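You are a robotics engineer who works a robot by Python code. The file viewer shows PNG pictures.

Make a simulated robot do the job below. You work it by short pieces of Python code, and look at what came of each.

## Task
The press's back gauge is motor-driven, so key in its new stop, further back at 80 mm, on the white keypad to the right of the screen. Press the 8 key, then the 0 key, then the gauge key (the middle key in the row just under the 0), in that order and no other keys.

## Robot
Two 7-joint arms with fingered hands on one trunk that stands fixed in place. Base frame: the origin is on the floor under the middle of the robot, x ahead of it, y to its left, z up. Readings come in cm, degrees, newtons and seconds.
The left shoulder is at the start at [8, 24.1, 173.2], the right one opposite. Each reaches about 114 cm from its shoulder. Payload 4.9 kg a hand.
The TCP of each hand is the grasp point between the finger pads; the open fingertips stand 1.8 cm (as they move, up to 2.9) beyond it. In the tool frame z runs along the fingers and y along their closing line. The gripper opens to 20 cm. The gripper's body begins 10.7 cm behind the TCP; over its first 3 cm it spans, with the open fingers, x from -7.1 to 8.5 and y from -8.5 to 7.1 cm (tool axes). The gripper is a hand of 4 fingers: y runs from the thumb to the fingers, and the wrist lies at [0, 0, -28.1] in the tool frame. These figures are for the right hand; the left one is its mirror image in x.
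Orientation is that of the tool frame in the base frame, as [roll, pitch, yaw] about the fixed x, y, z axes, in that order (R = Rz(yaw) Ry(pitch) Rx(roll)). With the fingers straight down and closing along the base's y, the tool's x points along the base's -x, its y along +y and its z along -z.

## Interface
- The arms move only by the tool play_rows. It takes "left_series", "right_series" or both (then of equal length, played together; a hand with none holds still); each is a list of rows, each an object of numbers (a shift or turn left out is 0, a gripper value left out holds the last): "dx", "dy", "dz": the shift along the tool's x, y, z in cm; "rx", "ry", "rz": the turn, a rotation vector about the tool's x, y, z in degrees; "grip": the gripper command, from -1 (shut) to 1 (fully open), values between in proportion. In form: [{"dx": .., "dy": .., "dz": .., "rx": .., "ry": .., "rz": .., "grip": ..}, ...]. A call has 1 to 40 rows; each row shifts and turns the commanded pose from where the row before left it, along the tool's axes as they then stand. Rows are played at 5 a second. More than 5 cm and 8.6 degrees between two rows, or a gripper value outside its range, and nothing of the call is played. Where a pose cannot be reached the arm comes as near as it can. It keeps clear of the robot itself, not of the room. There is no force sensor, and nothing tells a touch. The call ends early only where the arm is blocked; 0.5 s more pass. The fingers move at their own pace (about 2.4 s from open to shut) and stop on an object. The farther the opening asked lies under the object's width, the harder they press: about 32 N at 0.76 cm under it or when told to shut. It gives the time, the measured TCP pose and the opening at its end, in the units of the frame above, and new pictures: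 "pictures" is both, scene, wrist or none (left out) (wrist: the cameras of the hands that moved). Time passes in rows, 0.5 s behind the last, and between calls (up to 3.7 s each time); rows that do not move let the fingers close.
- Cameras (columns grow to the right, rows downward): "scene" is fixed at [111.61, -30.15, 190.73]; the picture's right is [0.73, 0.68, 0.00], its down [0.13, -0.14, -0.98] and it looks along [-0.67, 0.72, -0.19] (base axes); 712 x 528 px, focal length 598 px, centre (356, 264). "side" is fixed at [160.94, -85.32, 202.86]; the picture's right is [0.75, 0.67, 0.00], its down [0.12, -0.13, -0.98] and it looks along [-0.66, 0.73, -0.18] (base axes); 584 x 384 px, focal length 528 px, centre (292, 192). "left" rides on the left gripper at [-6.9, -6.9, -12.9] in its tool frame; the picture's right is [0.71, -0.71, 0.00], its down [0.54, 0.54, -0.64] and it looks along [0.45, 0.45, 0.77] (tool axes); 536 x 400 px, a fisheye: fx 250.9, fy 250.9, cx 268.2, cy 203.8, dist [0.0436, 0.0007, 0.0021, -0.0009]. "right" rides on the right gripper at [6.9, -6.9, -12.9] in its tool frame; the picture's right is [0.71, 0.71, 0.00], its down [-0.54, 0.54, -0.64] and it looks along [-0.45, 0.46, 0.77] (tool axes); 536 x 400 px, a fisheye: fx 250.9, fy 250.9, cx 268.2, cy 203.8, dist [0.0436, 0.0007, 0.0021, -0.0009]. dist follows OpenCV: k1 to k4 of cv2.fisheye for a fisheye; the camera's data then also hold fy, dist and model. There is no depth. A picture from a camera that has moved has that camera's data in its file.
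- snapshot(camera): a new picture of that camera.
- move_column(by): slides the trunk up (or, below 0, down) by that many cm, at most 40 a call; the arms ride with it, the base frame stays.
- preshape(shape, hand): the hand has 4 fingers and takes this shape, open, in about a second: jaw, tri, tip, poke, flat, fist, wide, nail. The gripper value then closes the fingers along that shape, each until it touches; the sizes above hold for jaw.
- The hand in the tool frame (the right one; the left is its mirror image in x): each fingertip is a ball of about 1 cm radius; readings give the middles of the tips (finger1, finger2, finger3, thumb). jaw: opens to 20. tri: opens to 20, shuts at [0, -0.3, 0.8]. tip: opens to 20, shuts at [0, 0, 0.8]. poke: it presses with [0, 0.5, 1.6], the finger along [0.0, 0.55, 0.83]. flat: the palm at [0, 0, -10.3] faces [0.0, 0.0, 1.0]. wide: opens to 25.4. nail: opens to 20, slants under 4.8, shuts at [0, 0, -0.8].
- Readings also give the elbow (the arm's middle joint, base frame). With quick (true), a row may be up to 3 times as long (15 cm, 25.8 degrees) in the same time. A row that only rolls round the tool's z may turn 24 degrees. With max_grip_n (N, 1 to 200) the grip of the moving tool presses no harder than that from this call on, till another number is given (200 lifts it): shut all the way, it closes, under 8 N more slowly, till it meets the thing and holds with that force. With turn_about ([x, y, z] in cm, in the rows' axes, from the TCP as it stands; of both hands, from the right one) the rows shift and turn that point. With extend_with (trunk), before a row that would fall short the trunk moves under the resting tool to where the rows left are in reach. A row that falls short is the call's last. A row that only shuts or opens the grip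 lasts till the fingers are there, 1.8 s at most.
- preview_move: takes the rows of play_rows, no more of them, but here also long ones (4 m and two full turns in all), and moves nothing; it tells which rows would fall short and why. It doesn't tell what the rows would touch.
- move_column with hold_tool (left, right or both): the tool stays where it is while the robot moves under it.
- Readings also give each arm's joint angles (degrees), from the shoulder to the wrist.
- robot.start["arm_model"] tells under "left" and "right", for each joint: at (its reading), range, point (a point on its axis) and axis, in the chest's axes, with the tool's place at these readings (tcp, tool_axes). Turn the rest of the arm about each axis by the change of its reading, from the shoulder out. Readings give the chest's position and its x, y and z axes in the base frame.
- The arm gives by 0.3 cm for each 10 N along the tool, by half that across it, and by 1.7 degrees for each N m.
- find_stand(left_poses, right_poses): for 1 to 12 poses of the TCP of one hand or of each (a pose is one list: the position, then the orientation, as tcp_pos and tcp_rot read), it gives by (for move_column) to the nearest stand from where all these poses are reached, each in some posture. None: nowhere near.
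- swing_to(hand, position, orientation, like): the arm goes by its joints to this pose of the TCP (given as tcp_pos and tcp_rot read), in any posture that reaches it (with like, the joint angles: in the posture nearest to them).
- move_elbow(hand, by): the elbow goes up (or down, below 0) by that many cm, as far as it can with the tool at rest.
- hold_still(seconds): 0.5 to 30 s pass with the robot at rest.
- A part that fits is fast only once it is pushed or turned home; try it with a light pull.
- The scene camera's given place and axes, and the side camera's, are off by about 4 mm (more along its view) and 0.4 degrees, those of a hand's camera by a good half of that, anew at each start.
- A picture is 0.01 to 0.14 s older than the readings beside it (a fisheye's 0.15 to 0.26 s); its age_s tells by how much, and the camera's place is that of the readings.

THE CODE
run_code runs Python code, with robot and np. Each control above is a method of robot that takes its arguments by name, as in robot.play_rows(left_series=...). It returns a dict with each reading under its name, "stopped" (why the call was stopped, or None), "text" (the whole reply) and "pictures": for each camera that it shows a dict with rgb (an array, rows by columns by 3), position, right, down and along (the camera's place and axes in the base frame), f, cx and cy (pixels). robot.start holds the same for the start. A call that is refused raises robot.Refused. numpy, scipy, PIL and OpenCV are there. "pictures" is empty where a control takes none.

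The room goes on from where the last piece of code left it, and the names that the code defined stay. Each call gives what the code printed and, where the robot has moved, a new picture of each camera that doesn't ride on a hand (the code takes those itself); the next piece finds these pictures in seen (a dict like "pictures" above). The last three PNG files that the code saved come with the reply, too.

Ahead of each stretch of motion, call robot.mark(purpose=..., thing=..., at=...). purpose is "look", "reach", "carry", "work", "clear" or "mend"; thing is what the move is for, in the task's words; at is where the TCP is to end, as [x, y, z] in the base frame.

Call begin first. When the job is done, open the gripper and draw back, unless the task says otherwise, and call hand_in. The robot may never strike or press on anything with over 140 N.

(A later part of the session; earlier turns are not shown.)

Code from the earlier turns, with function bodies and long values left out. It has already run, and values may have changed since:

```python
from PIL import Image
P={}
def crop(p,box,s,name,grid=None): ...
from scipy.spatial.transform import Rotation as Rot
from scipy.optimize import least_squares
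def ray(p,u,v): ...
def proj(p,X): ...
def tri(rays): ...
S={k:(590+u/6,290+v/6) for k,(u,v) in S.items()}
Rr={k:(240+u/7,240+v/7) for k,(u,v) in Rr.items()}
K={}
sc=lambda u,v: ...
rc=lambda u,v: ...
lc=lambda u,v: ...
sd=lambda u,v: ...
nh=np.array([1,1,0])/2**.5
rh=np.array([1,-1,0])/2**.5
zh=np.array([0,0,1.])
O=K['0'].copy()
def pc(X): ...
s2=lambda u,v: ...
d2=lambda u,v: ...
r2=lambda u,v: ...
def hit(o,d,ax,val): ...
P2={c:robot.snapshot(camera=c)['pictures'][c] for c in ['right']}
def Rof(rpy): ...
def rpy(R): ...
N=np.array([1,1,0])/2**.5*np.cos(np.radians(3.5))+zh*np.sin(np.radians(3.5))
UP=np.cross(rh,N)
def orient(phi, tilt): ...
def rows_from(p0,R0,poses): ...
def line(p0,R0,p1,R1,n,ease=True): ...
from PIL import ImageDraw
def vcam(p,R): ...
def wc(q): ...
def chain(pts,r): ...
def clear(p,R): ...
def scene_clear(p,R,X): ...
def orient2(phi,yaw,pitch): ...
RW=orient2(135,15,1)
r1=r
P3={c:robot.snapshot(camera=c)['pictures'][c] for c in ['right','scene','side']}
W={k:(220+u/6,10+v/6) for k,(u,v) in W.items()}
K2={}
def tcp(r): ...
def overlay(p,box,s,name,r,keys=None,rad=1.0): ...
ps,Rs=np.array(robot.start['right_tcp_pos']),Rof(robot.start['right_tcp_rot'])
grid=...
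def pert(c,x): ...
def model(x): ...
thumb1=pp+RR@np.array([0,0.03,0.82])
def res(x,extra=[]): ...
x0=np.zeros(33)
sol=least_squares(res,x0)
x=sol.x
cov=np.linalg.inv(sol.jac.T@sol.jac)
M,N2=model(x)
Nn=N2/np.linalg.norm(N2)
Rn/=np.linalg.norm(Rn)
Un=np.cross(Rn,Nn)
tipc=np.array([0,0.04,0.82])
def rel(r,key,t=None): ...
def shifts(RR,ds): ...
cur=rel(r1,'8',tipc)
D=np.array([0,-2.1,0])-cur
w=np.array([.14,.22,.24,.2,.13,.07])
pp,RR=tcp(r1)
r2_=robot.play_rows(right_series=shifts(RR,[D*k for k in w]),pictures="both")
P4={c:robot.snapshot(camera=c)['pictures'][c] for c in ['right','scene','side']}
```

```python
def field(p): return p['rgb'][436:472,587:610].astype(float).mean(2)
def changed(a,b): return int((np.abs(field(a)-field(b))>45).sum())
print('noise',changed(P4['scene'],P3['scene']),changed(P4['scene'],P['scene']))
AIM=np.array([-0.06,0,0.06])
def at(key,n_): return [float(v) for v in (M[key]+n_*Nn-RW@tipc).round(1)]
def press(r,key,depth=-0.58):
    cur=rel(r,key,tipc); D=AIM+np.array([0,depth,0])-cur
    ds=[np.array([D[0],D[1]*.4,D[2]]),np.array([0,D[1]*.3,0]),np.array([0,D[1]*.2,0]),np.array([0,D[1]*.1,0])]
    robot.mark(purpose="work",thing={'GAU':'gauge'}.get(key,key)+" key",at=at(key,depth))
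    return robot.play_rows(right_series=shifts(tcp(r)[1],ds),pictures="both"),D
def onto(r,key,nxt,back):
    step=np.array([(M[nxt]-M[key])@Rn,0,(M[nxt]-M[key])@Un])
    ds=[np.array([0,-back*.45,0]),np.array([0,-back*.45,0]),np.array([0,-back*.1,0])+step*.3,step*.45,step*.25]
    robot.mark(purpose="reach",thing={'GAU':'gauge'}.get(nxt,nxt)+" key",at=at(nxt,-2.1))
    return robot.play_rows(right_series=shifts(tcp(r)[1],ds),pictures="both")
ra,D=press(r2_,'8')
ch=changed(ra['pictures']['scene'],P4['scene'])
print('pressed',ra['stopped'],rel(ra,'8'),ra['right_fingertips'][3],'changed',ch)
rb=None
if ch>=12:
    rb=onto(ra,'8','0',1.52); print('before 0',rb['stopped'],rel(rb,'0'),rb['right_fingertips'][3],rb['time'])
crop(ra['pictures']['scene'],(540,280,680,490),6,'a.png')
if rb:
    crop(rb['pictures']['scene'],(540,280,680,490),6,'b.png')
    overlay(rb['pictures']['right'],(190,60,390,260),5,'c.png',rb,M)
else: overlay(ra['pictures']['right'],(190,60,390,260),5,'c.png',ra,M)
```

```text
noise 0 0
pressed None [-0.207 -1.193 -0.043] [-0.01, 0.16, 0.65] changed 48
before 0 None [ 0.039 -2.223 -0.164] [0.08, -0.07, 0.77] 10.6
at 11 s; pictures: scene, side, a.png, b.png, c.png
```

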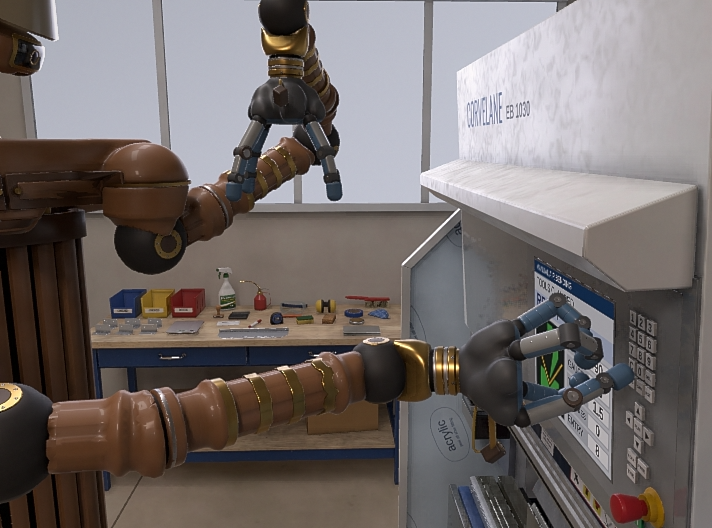

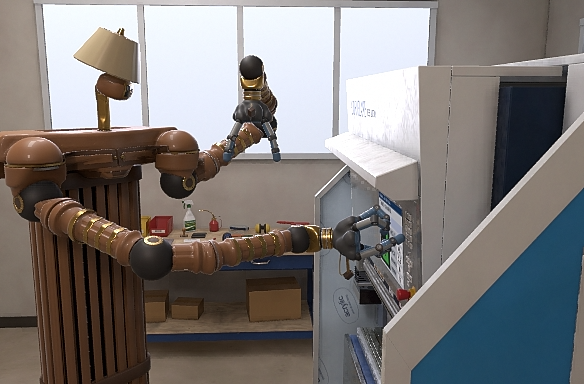

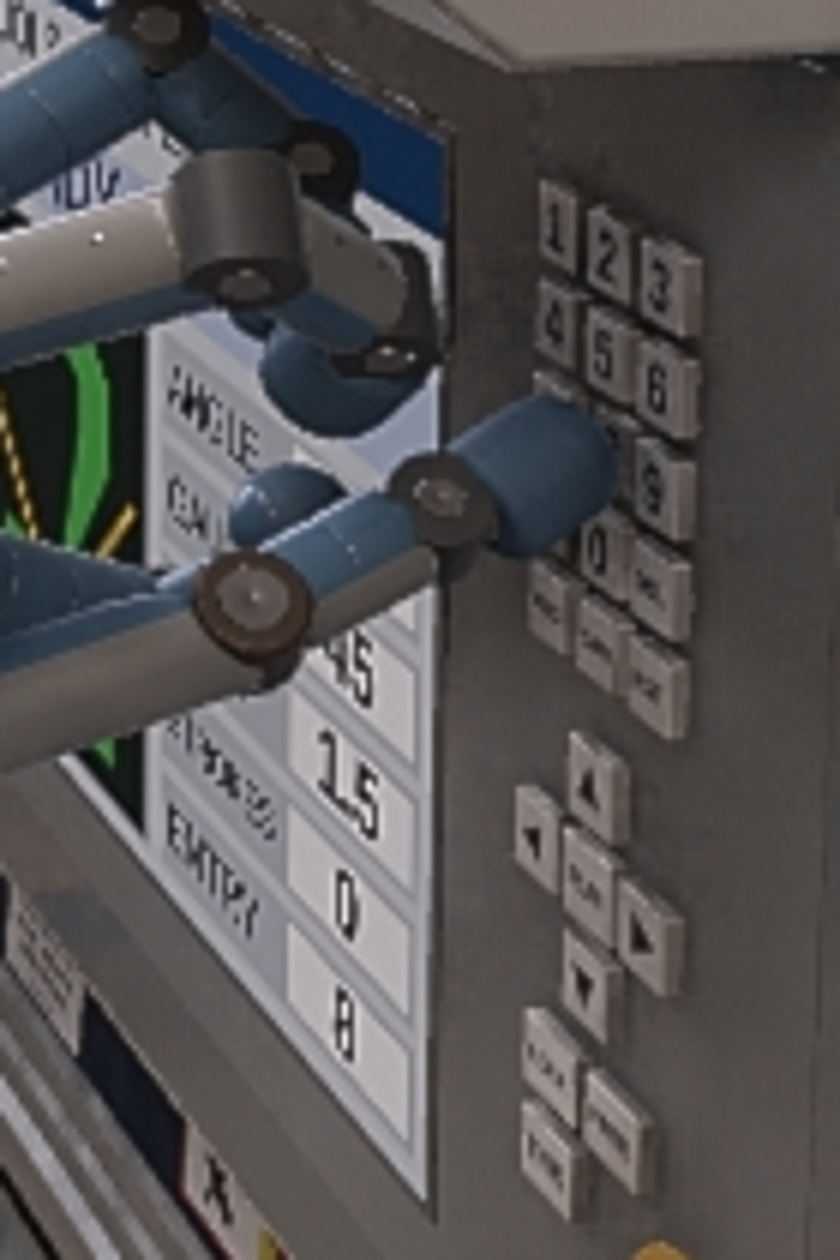

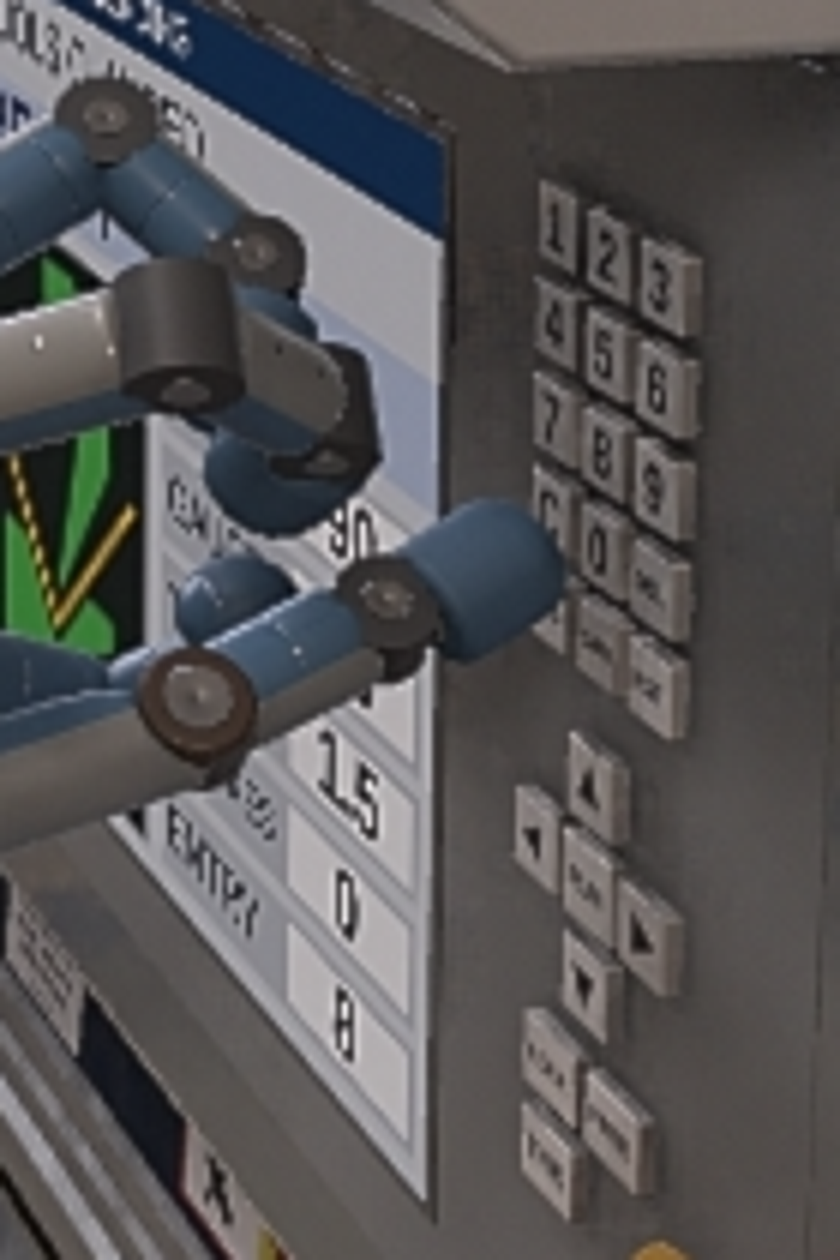

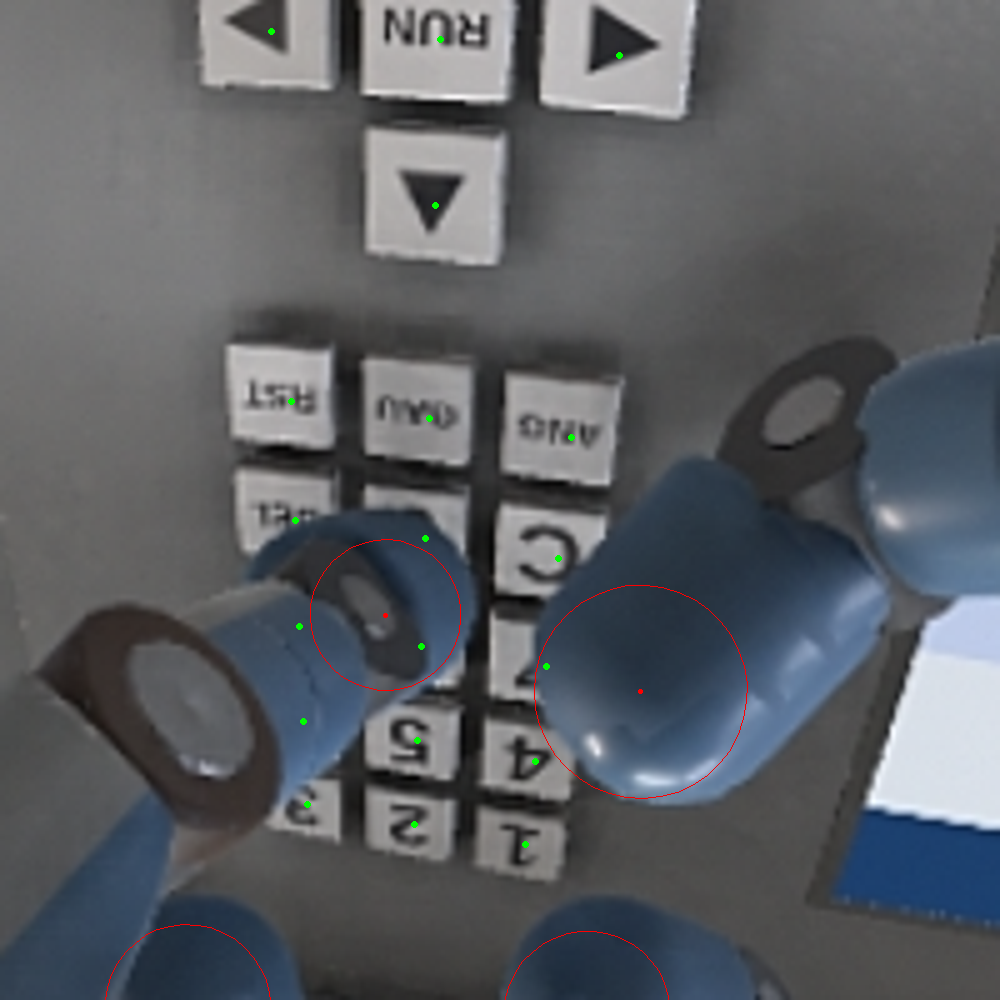

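```python
AIM=np.array([0.03,0,0.03])
ref=robot.snapshot(camera='scene')['pictures']['scene']
rc_,D=press(rb,'0',depth=-0.66)
ch=changed(rc_['pictures']['scene'],ref)
print('pressed',rc_['stopped'],rel(rc_,'0'),rc_['right_fingertips'][3],'changed',ch)
rd=None
if ch>=12:
    rd=onto(rc_,'0','GAU',1.5); print('before GAU',rd['stopped'],rel(rd,'GAU'),rd['right_fingertips'][3],rd['time'])
crop(rc_['pictures']['scene'],(540,280,680,490),6,'a.png')
if rd:
    crop(rd['pictures']['scene'],(540,280,680,490),6,'b.png')
    overlay(rd['pictures']['right'],(190,60,390,260),5,'c.png',rd,M)
else: overlay(rc_['pictures']['right'],(190,60,390,260),5,'c.png',rc_,M)
```

```text
pressed None [-0.197 -1.017 -0.107] [0.02, 0.09, 0.75] changed 41
before GAU None [-0.134 -2.06   0.09 ] [0.0, 0.01, 0.77] 13.4
at 13 s; pictures: scene, side, a.png, b.png, c.png
```

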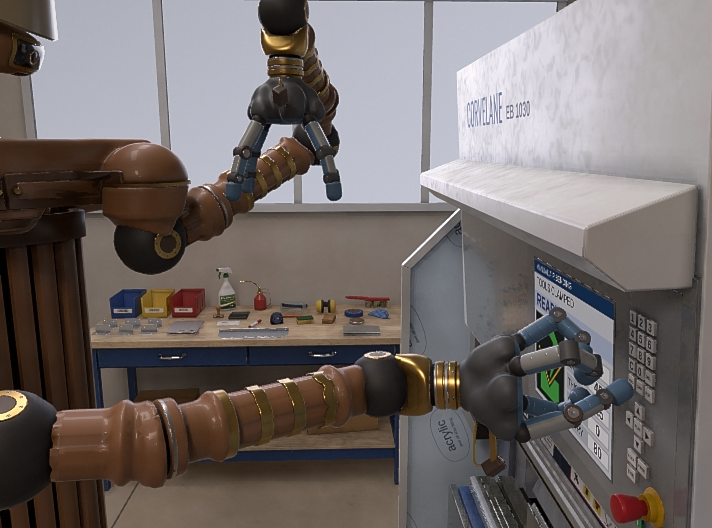

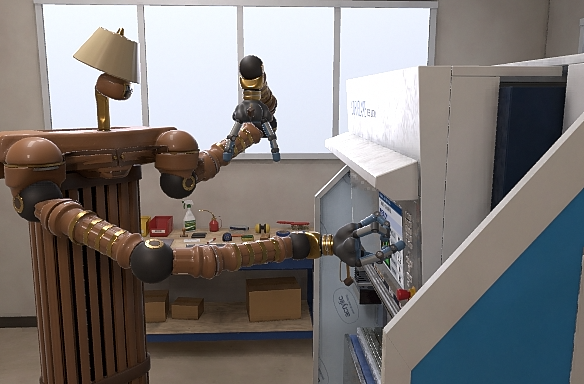

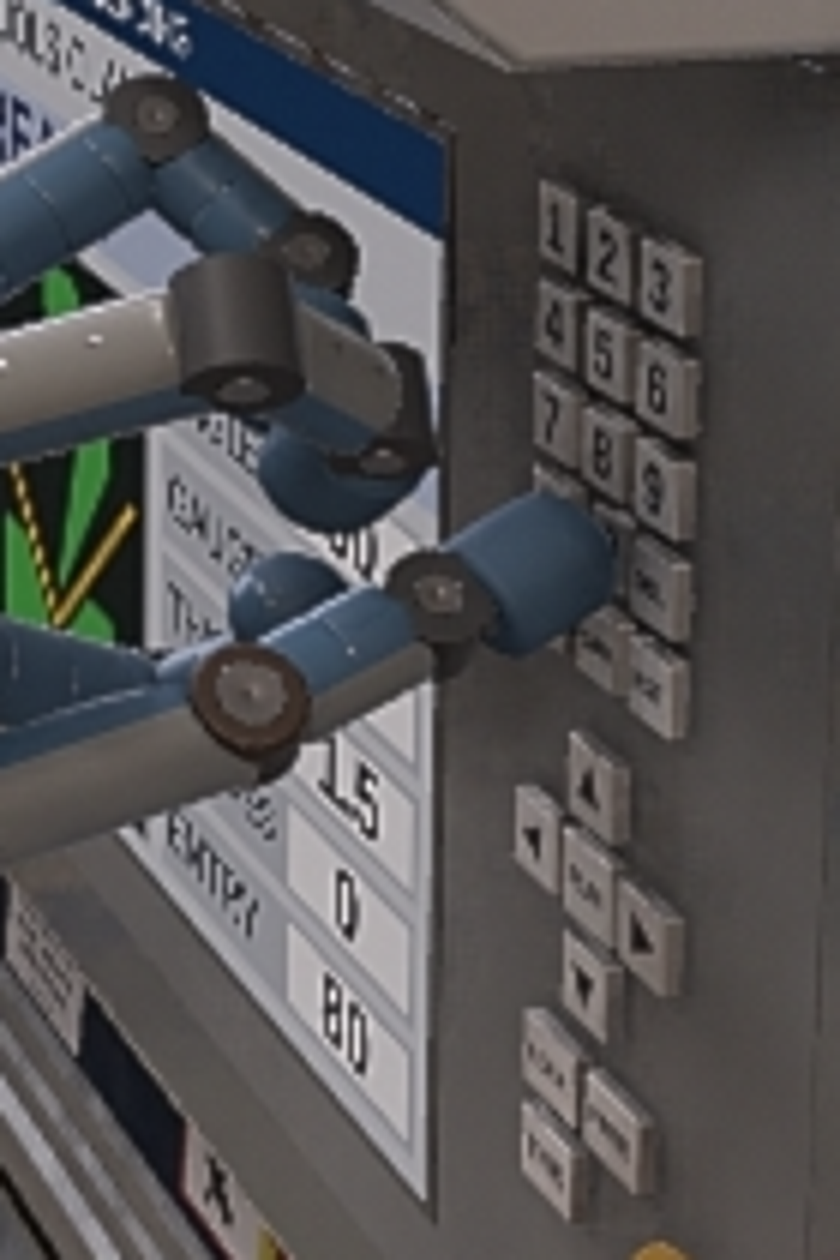

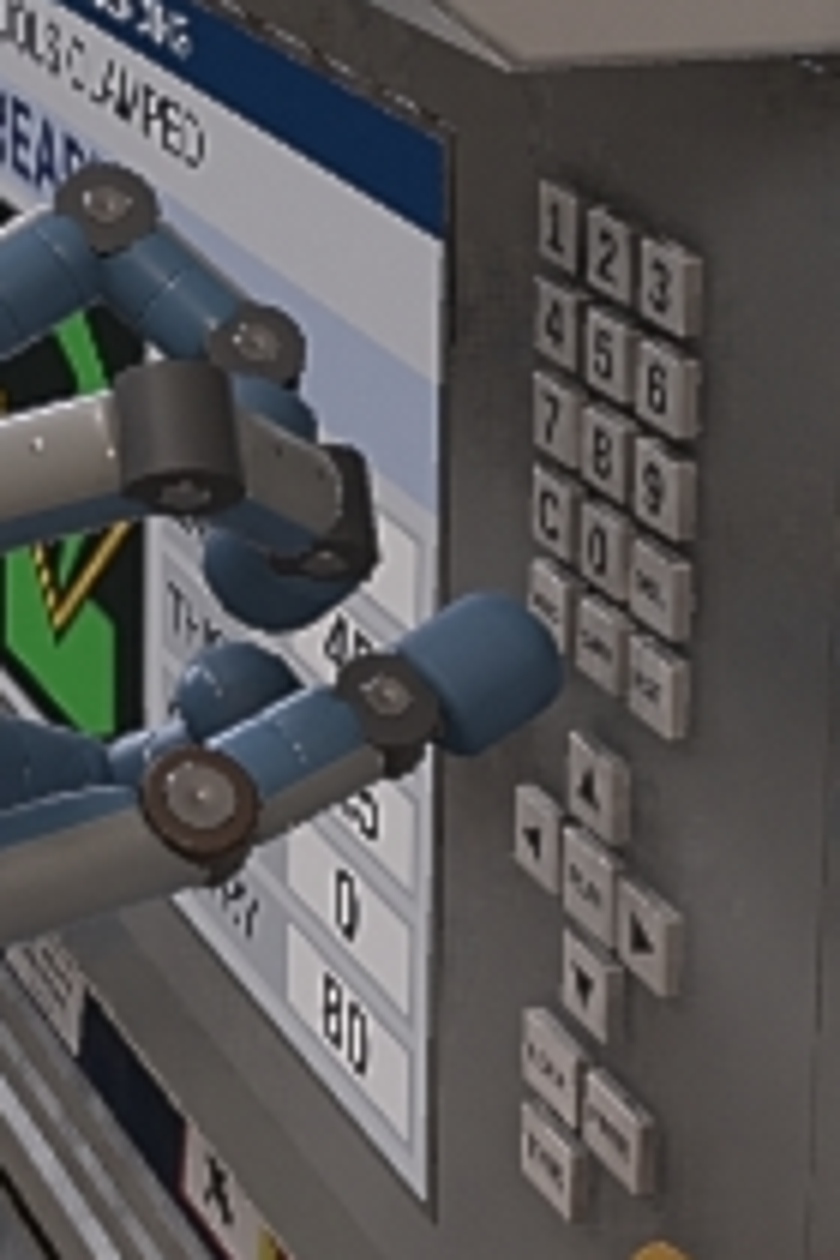

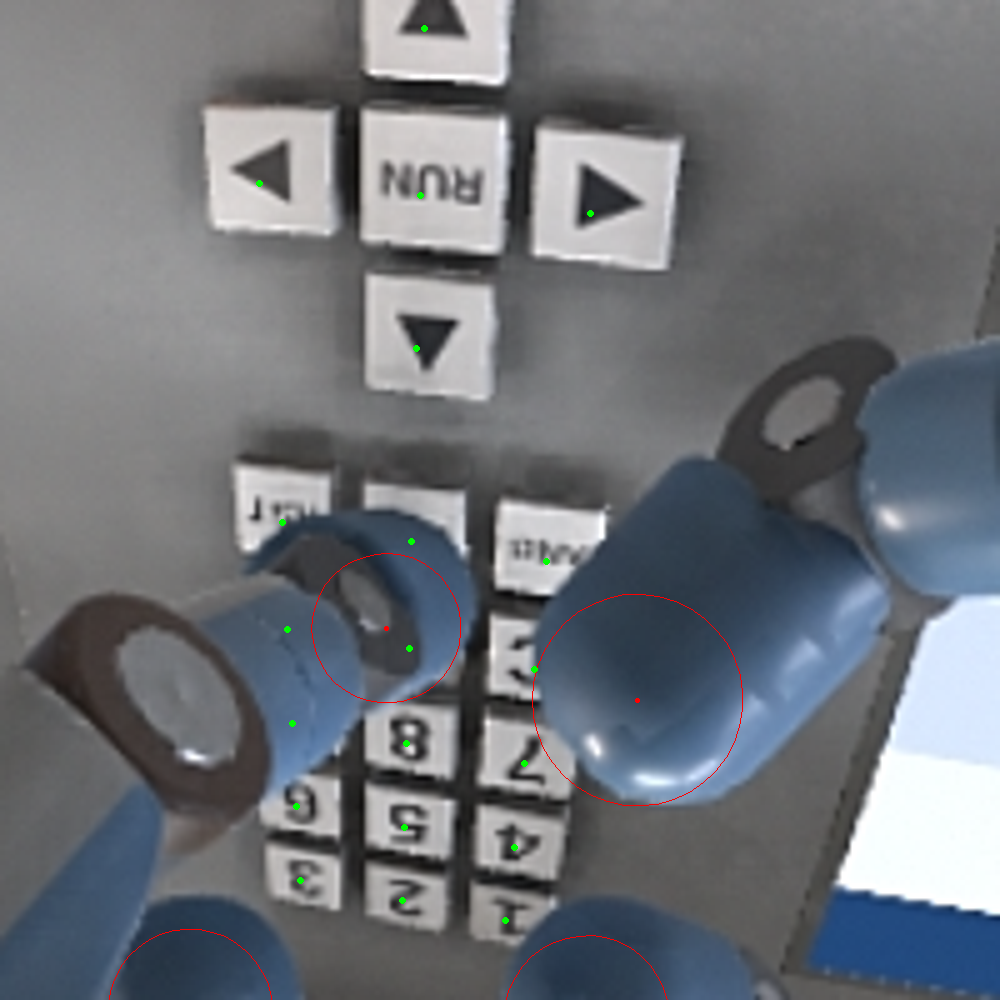

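```python
ref=robot.snapshot(camera='scene')['pictures']['scene']
cur=0.5*(rel(rd,'GAU',tipc)+np.array([0.03,-2.16,0.03])); D=AIM+np.array([0,-0.66,0])-cur; print(cur,D)
RR=tcp(rd)[1]
ds=[np.array([D[0],D[1]*.4,D[2]]),np.array([0,D[1]*.3,0]),np.array([0,D[1]*.2,0]),np.array([0,D[1]*.1,0])]
robot.mark(purpose="work",thing="gauge key",at=at('GAU',-0.66))
re_=robot.play_rows(right_series=shifts(RR,ds),pictures="both")
ch=changed(re_['pictures']['scene'],ref)
print('pressed',re_['stopped'],rel(re_,'GAU'),re_['right_fingertips'][3],'changed',ch)
rf=None
if ch>=12:
    back=[0.8,1.6,2.8,3.8,4.2,4.2,3.6,2.4,1.1]
    robot.mark(purpose="clear",thing="gauge key",at=at('GAU',-0.66-sum(back)))
    rows=shifts(RR,[np.array([0,-b,0]) for b in back])
    for q in rows: q['grip']=1
    rf=robot.play_rows(right_series=rows,pictures="both"); print(rf['text'])
crop(re_['pictures']['scene'],(540,280,680,490),6,'a.png')
if rf:
    crop(rf['pictures']['scene'],(520,250,690,500),5,'b.png')
    crop(rf['pictures']['right'],(0,0,536,400),2,'c.png')
```

```text
[-0.056 -2.083  0.071] [ 0.086  1.423 -0.041]
pressed None [-0.077 -1.033 -0.069] [0.02, -0.01, 0.69] changed 70
time: 16.6
left_tcp_pos: [32.86, 37.62, 183.69]
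left_tcp_rot: [-179.9, -0.1, -180.0]
left_gripper_width: 20.0
left_shape: jaw
left_fingertips: [[-10.97, -0.02, 0.8], [0.0, 11.04, 0.84], [10.99, 0.02, 0.72], [0.01, -10.97, 0.79]]
left_joint angles: [91.5, 109.9, -37.3, 124.4, -39.1, 115.1, -35.1]
left_elbow: [9.71, 65.07, 191.61]
right_tcp_pos: [72.18, 22.57, 161.26]
right_tcp_rot: [83.8, 44.2, 115.8]
right_gripper_width: 0.0
right_shape: poke
right_fingertips: [[3.44, -0.04, -3.78], [0.0, 3.43, -3.85], [-3.35, 0.02, -3.78], [0.04, 0.01, 0.76]]
right_joint angles: [18.3, 69.1, -94.3, 115.7, -23.5, -66.8, 42.0]
right_elbow: [48.82, -33.11, 156.63]
right joints allow a turn about the tool's z of: [310.0, -280.0]
trunk travel left (down, up): [-75.0, 9.0]
chest position: [0.52, 0.37, 173.09]
chest axes: [[1.0, 0.0, -0.0033], [0.0, 1.0, -0.002], [0.0033, 0.002, 1.0]]
at 17 s; pictures: scene, side, a.png, b.png, c.png
```

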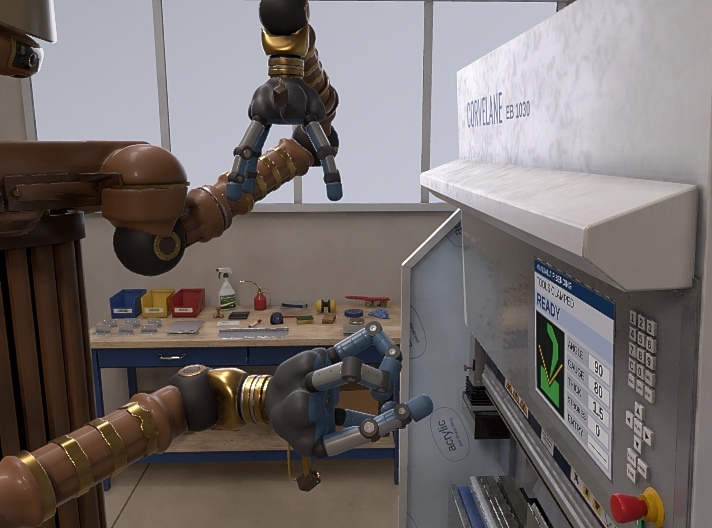

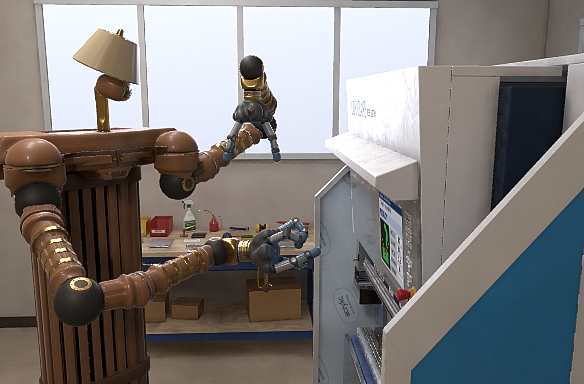

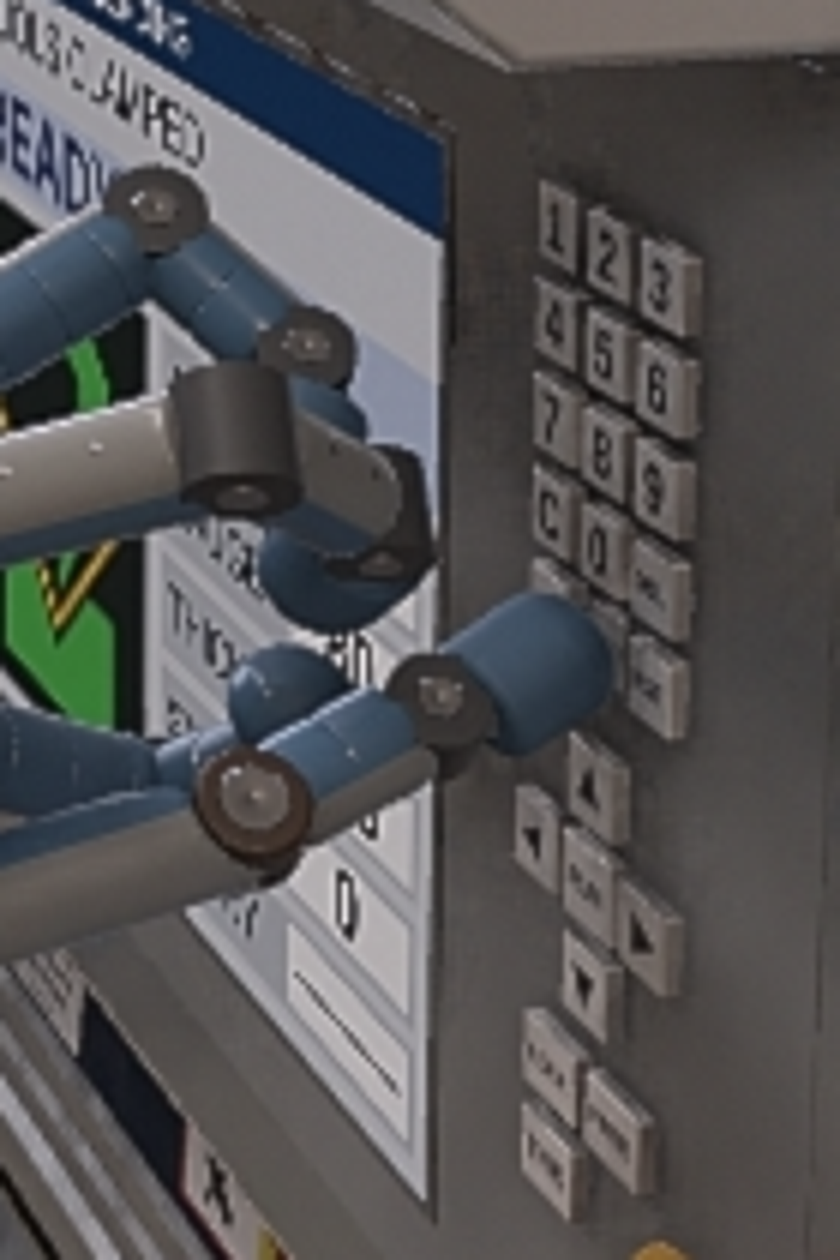

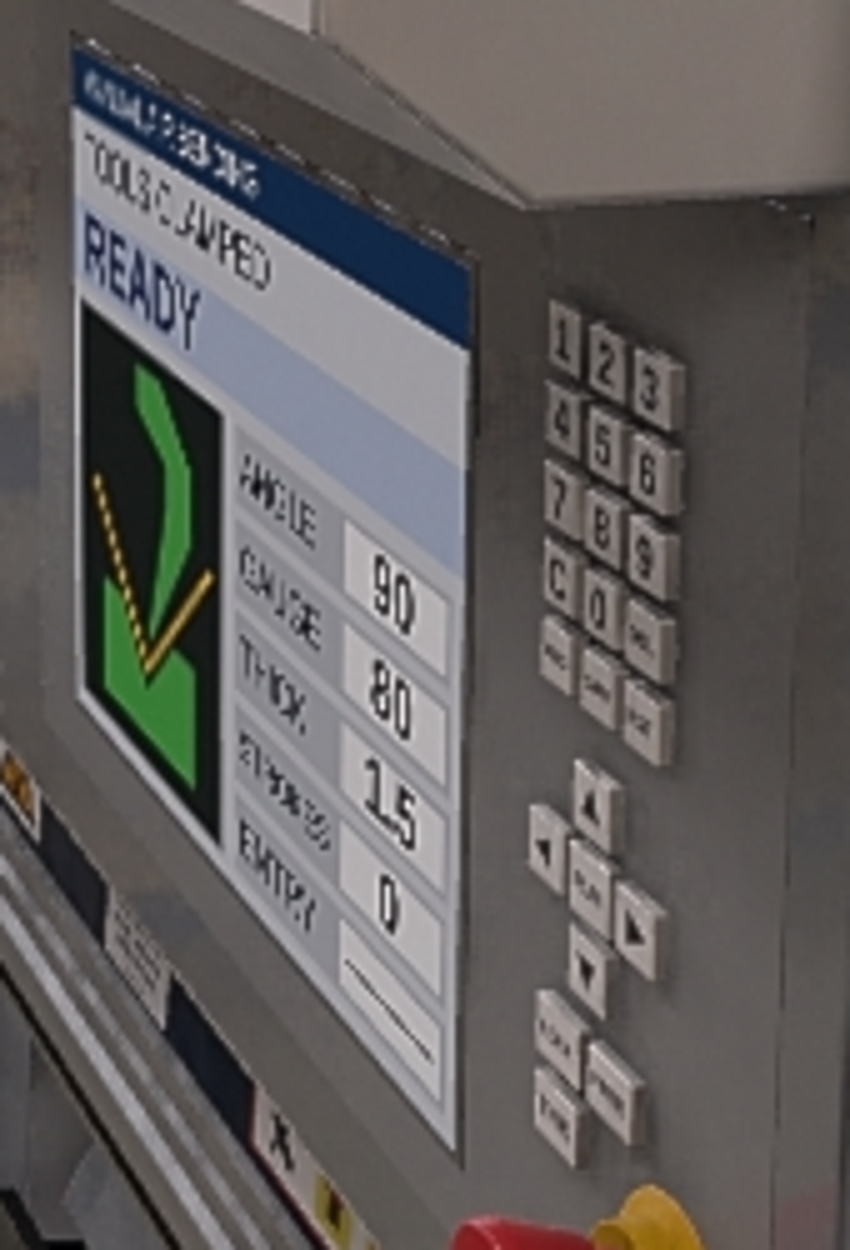

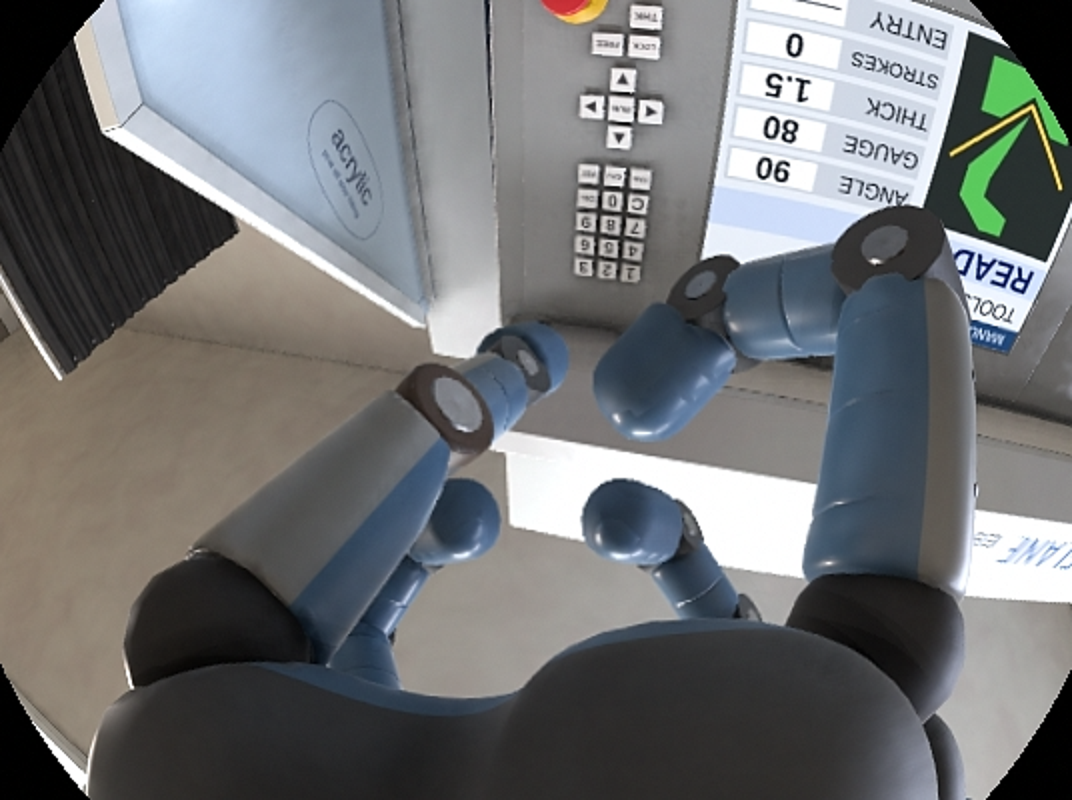

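```python
robot.mark(purpose="clear",thing="gauge key",at=[float(v) for v in rf['right_tcp_pos']])
rg=robot.preshape(shape="jaw",hand="right"); print(rg['stopped'],rg['right_gripper_width'],rg['right_tcp_pos'])
crop(robot.snapshot(camera='scene')['pictures']['scene'],(520,250,690,528),4,'a.png')
```

```text
None 18.9 [72.2, 22.6, 161.27]
at 18 s; pictures: scene, side, a.png
```

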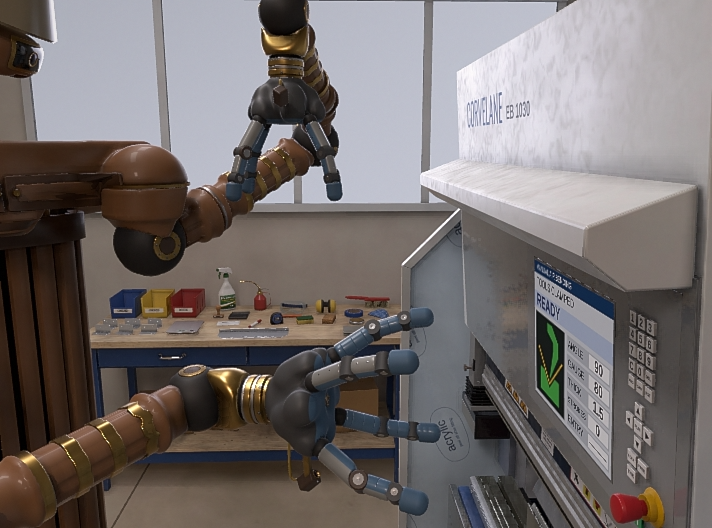

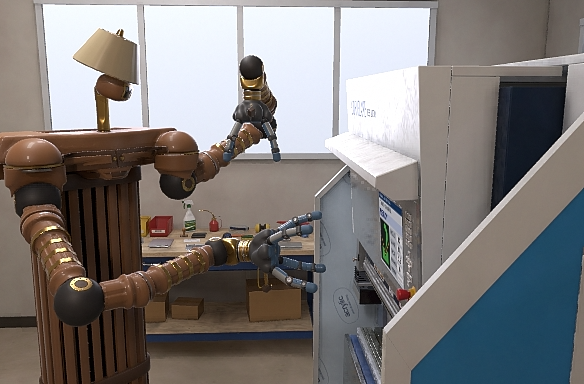

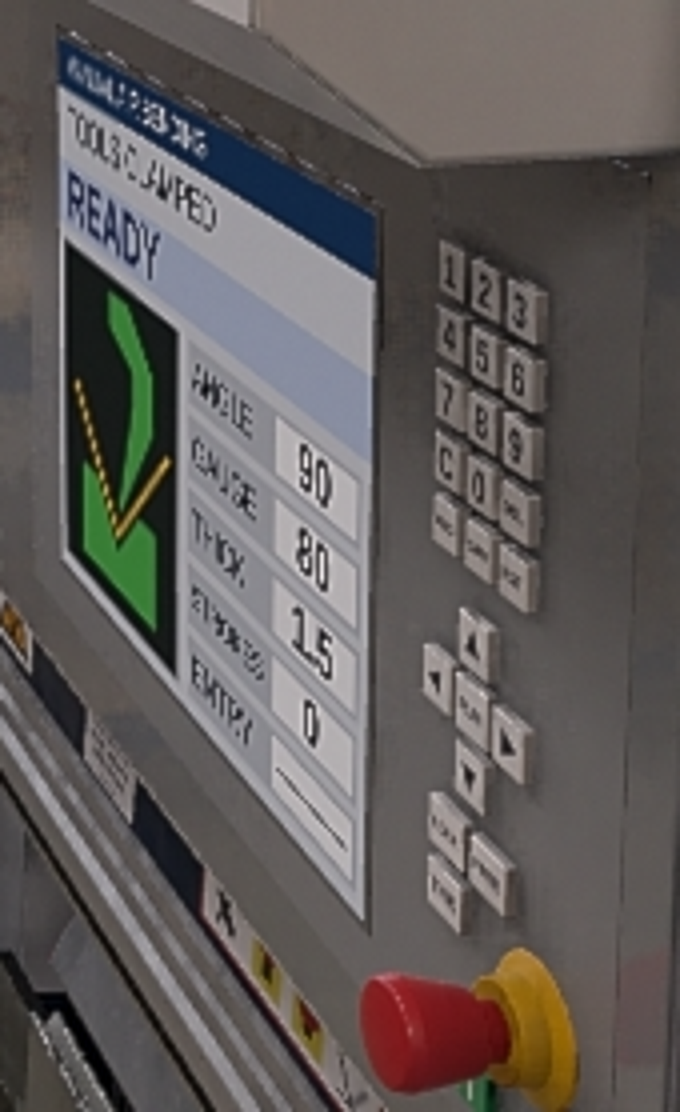

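Request:
hand_in()

```text
Handed in.
```

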